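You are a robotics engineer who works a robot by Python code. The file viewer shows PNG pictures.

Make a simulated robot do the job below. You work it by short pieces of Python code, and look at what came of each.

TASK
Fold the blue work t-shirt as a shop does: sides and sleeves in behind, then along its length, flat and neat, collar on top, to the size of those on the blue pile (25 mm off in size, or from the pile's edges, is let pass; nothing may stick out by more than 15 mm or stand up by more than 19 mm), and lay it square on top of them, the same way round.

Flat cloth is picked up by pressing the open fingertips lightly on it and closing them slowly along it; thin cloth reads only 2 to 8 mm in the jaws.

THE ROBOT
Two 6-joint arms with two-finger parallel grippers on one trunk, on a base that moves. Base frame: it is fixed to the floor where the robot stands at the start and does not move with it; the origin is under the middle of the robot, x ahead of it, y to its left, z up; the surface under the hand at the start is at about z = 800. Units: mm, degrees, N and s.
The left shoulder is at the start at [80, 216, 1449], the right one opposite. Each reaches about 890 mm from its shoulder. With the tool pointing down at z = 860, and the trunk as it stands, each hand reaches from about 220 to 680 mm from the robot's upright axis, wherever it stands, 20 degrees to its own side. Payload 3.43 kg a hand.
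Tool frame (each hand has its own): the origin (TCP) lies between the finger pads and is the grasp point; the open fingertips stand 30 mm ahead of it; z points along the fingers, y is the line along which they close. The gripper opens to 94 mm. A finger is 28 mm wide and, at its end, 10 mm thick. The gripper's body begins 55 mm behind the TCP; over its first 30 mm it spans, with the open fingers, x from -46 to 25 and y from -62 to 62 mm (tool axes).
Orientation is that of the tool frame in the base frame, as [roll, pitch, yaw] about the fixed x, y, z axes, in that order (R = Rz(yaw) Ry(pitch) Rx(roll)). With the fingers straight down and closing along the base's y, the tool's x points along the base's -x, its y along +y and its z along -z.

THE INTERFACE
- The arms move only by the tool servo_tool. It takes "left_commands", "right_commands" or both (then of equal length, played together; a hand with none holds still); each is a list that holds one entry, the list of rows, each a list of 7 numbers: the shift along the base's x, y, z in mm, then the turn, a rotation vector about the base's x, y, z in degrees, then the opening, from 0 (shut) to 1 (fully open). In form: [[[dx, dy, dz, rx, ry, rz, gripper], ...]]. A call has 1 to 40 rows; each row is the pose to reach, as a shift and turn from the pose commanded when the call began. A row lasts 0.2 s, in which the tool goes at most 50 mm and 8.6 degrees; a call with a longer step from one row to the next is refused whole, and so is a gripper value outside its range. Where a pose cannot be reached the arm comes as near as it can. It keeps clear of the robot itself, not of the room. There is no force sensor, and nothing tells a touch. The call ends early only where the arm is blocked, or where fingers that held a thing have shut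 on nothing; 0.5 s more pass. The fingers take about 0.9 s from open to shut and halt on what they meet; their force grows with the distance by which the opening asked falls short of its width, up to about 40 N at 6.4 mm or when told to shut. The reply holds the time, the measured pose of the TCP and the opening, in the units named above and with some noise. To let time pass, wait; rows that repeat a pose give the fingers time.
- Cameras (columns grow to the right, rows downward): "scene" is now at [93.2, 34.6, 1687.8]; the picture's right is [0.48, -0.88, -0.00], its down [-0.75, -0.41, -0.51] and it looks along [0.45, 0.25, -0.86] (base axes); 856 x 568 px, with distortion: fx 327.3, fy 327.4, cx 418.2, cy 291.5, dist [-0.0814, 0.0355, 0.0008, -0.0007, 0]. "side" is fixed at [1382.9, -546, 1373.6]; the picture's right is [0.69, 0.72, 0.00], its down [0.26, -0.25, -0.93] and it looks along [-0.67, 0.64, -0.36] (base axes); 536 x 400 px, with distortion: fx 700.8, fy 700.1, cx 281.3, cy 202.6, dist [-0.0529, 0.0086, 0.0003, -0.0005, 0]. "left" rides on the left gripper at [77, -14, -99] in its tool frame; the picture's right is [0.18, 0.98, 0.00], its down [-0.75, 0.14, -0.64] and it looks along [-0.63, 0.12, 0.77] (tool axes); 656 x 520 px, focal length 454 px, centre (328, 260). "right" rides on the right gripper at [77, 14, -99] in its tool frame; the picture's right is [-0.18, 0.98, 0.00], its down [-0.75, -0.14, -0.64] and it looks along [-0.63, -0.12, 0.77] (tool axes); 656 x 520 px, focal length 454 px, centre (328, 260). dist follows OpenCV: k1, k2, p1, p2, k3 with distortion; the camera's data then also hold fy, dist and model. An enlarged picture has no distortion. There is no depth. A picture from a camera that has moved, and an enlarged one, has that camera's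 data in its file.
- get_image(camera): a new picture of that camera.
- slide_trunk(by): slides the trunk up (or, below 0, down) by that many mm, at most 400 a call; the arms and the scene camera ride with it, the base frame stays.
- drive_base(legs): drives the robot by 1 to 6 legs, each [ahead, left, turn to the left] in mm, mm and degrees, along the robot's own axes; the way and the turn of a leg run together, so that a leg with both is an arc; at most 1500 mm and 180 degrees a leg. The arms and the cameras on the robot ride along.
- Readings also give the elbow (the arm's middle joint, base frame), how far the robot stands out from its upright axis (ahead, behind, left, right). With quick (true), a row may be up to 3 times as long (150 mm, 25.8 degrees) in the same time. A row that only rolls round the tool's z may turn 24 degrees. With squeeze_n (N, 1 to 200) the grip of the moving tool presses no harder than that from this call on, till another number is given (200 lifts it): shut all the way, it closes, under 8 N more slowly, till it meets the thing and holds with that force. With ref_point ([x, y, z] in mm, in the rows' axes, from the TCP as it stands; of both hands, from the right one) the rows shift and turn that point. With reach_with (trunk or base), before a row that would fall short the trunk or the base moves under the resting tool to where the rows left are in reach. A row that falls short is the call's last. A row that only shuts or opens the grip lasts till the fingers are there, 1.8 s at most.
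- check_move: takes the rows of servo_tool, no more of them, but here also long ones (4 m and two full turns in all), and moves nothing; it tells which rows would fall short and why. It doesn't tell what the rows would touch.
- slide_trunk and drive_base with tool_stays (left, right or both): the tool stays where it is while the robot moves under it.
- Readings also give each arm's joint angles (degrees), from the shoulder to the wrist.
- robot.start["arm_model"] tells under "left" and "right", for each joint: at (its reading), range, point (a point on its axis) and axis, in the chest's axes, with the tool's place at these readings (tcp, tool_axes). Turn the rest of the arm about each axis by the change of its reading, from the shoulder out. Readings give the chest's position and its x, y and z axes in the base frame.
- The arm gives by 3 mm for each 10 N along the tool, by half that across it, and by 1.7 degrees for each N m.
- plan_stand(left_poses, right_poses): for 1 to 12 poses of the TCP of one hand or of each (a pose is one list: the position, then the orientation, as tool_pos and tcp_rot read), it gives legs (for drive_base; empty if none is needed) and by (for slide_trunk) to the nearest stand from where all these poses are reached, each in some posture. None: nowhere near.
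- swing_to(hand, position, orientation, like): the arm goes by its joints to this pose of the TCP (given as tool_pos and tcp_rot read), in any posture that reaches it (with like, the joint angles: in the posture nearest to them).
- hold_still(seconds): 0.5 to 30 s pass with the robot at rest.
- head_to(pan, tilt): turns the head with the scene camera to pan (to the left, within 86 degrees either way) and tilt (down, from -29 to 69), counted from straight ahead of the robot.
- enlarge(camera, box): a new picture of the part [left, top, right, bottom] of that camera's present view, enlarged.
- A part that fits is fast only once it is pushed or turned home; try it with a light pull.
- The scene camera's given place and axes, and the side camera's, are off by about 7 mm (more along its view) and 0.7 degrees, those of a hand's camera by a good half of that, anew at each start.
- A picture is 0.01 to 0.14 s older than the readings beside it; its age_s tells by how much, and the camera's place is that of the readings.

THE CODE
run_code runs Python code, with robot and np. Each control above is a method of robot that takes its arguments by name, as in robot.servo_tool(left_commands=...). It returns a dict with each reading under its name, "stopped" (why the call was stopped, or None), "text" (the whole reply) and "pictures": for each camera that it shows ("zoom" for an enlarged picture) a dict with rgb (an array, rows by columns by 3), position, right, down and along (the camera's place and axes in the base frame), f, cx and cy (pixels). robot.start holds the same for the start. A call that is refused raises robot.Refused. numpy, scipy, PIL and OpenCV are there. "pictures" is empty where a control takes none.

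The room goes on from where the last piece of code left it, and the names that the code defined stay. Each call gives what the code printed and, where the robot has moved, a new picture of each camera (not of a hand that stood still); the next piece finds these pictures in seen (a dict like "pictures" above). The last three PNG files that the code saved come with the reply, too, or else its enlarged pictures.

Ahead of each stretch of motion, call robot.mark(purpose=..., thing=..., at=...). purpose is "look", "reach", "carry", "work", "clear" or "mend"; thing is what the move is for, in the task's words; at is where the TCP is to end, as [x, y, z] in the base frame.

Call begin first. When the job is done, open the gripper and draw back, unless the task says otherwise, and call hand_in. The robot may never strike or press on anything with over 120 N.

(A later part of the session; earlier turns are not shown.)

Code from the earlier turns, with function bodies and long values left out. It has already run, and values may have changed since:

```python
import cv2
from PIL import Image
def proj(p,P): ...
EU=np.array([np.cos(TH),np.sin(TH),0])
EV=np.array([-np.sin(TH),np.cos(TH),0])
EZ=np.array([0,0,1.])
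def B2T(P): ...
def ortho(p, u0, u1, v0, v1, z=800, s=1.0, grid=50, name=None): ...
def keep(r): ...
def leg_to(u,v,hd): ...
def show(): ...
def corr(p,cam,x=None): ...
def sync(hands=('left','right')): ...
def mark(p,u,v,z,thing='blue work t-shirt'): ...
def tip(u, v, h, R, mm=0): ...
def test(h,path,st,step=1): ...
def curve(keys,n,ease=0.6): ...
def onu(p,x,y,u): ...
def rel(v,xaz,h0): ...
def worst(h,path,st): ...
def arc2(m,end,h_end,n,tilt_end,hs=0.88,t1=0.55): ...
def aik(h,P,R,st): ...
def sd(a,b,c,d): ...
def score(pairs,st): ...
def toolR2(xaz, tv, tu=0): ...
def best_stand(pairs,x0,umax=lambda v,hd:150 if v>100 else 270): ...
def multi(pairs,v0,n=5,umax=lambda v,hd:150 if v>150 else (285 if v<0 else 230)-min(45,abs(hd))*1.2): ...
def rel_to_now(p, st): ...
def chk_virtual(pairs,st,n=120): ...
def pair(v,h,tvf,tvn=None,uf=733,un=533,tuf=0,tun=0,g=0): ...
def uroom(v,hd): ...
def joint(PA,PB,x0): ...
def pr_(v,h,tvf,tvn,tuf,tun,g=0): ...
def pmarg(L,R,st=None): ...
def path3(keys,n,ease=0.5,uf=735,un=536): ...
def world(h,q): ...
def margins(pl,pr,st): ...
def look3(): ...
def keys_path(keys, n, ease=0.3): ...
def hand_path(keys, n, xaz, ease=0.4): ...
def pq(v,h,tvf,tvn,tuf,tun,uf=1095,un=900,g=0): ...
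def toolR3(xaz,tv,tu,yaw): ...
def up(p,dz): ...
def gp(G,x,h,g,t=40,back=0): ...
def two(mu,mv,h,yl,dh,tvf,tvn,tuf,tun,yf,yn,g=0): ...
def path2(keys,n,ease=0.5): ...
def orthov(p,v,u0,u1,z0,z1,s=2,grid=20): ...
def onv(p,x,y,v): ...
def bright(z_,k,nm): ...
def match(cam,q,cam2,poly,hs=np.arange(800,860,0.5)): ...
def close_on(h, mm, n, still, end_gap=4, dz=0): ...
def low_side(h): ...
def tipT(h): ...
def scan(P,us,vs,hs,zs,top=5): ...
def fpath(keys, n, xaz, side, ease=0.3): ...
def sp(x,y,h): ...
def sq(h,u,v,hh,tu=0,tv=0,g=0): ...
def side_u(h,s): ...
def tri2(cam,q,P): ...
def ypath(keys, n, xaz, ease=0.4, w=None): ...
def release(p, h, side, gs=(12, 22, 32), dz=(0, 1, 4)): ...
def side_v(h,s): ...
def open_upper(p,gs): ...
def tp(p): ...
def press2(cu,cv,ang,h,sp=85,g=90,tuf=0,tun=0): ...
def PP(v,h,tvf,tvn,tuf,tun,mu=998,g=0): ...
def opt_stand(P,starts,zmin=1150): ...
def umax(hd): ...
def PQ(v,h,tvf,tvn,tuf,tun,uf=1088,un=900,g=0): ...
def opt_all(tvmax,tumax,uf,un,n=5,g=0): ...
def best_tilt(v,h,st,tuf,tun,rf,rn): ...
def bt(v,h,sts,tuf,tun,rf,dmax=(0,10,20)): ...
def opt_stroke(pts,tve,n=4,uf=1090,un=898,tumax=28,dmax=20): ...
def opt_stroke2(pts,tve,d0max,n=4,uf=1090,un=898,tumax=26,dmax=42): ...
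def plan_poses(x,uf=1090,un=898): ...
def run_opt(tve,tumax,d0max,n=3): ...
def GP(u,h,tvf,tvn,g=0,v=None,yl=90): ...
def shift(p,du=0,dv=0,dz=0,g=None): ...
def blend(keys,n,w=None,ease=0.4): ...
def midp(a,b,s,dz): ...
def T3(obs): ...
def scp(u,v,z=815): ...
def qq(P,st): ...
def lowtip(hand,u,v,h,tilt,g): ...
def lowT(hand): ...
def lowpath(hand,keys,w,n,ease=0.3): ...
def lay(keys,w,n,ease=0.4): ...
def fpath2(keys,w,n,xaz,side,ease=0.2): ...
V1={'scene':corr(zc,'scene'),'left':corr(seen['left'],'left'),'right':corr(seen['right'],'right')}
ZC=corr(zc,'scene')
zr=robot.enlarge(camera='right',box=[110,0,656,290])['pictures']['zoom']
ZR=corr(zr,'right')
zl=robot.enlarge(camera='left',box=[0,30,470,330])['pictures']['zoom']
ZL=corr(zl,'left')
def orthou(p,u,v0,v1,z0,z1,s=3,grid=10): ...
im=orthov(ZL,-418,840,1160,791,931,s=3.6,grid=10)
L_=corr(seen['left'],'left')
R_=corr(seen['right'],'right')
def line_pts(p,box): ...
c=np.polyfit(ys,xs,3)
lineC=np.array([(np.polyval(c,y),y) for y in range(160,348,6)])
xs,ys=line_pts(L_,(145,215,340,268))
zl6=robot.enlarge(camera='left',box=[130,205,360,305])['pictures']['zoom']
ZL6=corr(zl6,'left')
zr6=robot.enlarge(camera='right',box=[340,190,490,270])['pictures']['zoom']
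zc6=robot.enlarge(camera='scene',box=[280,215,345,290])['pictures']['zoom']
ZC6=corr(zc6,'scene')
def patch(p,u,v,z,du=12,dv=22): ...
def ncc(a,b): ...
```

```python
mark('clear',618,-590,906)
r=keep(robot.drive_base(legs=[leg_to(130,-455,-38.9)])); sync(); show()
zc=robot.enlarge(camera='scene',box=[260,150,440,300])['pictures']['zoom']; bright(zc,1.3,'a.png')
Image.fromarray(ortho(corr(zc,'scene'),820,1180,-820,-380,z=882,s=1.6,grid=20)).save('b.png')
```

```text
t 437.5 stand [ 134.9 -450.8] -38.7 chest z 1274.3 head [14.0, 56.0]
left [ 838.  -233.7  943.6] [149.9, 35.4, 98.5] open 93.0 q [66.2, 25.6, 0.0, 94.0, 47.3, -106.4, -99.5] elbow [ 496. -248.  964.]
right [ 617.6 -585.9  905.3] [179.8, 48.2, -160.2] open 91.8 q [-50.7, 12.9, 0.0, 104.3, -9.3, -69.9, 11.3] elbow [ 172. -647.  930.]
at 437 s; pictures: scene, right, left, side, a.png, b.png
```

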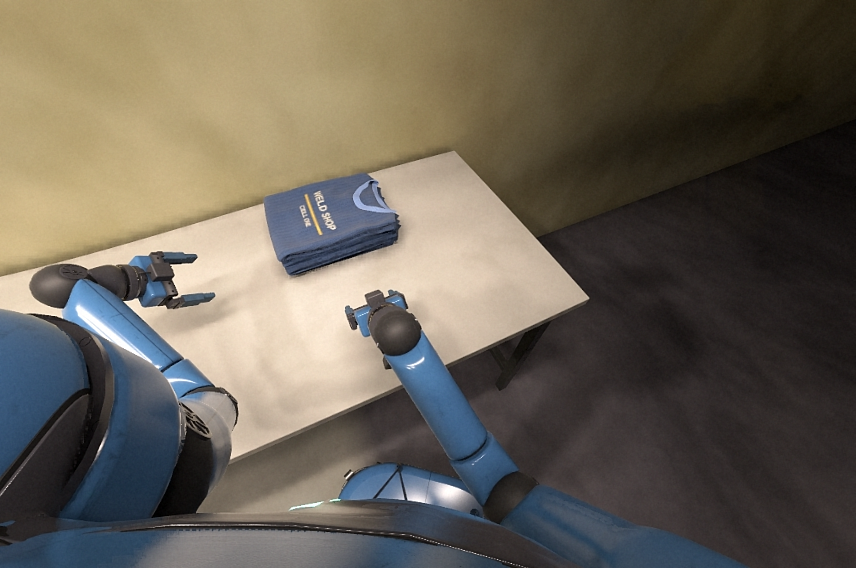

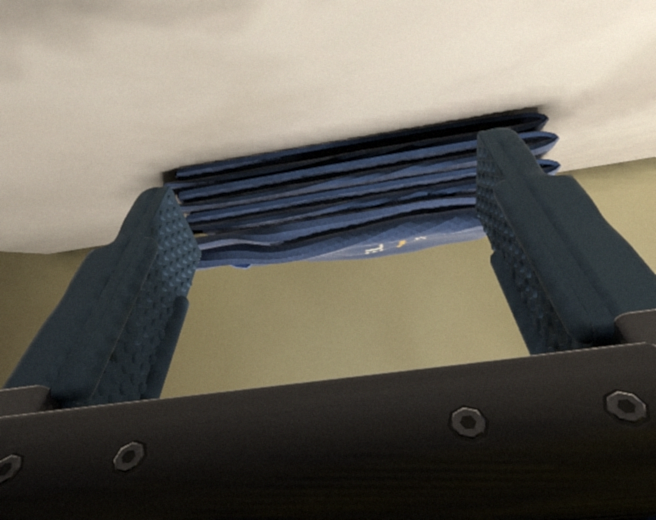

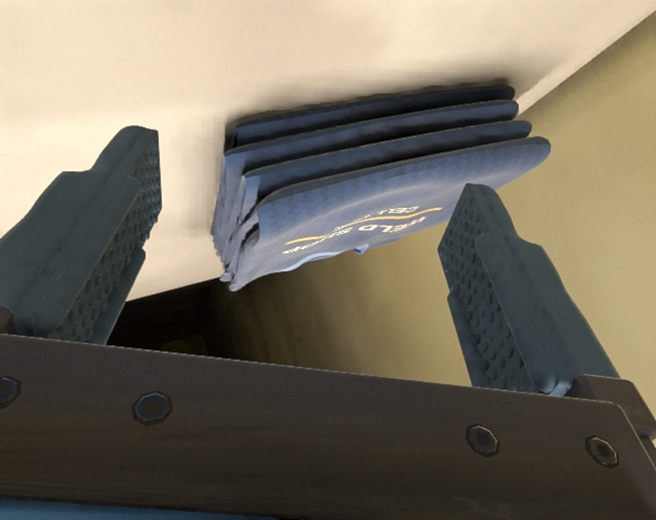

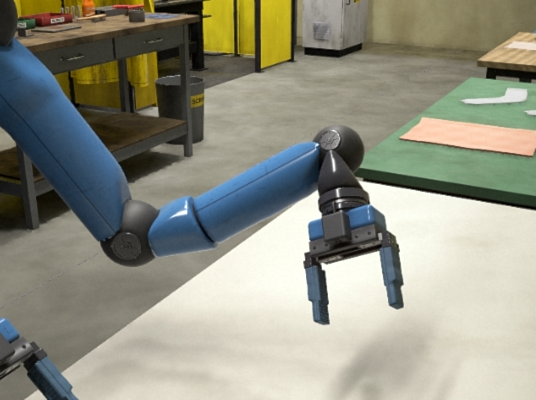

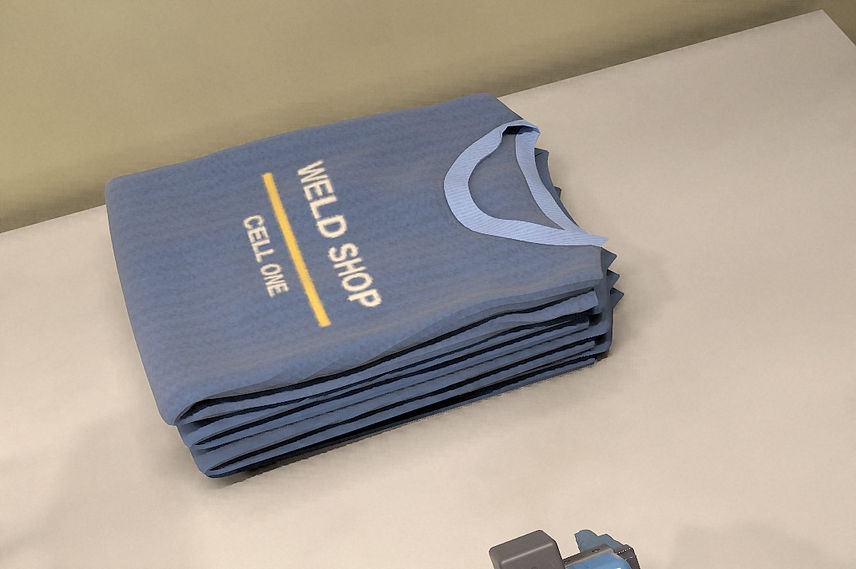

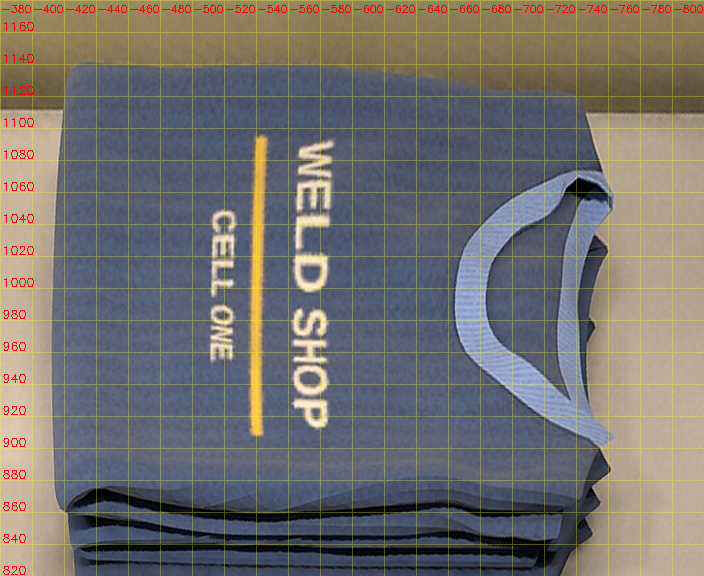

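Request:
hand_in()

```text
Handed in.
```

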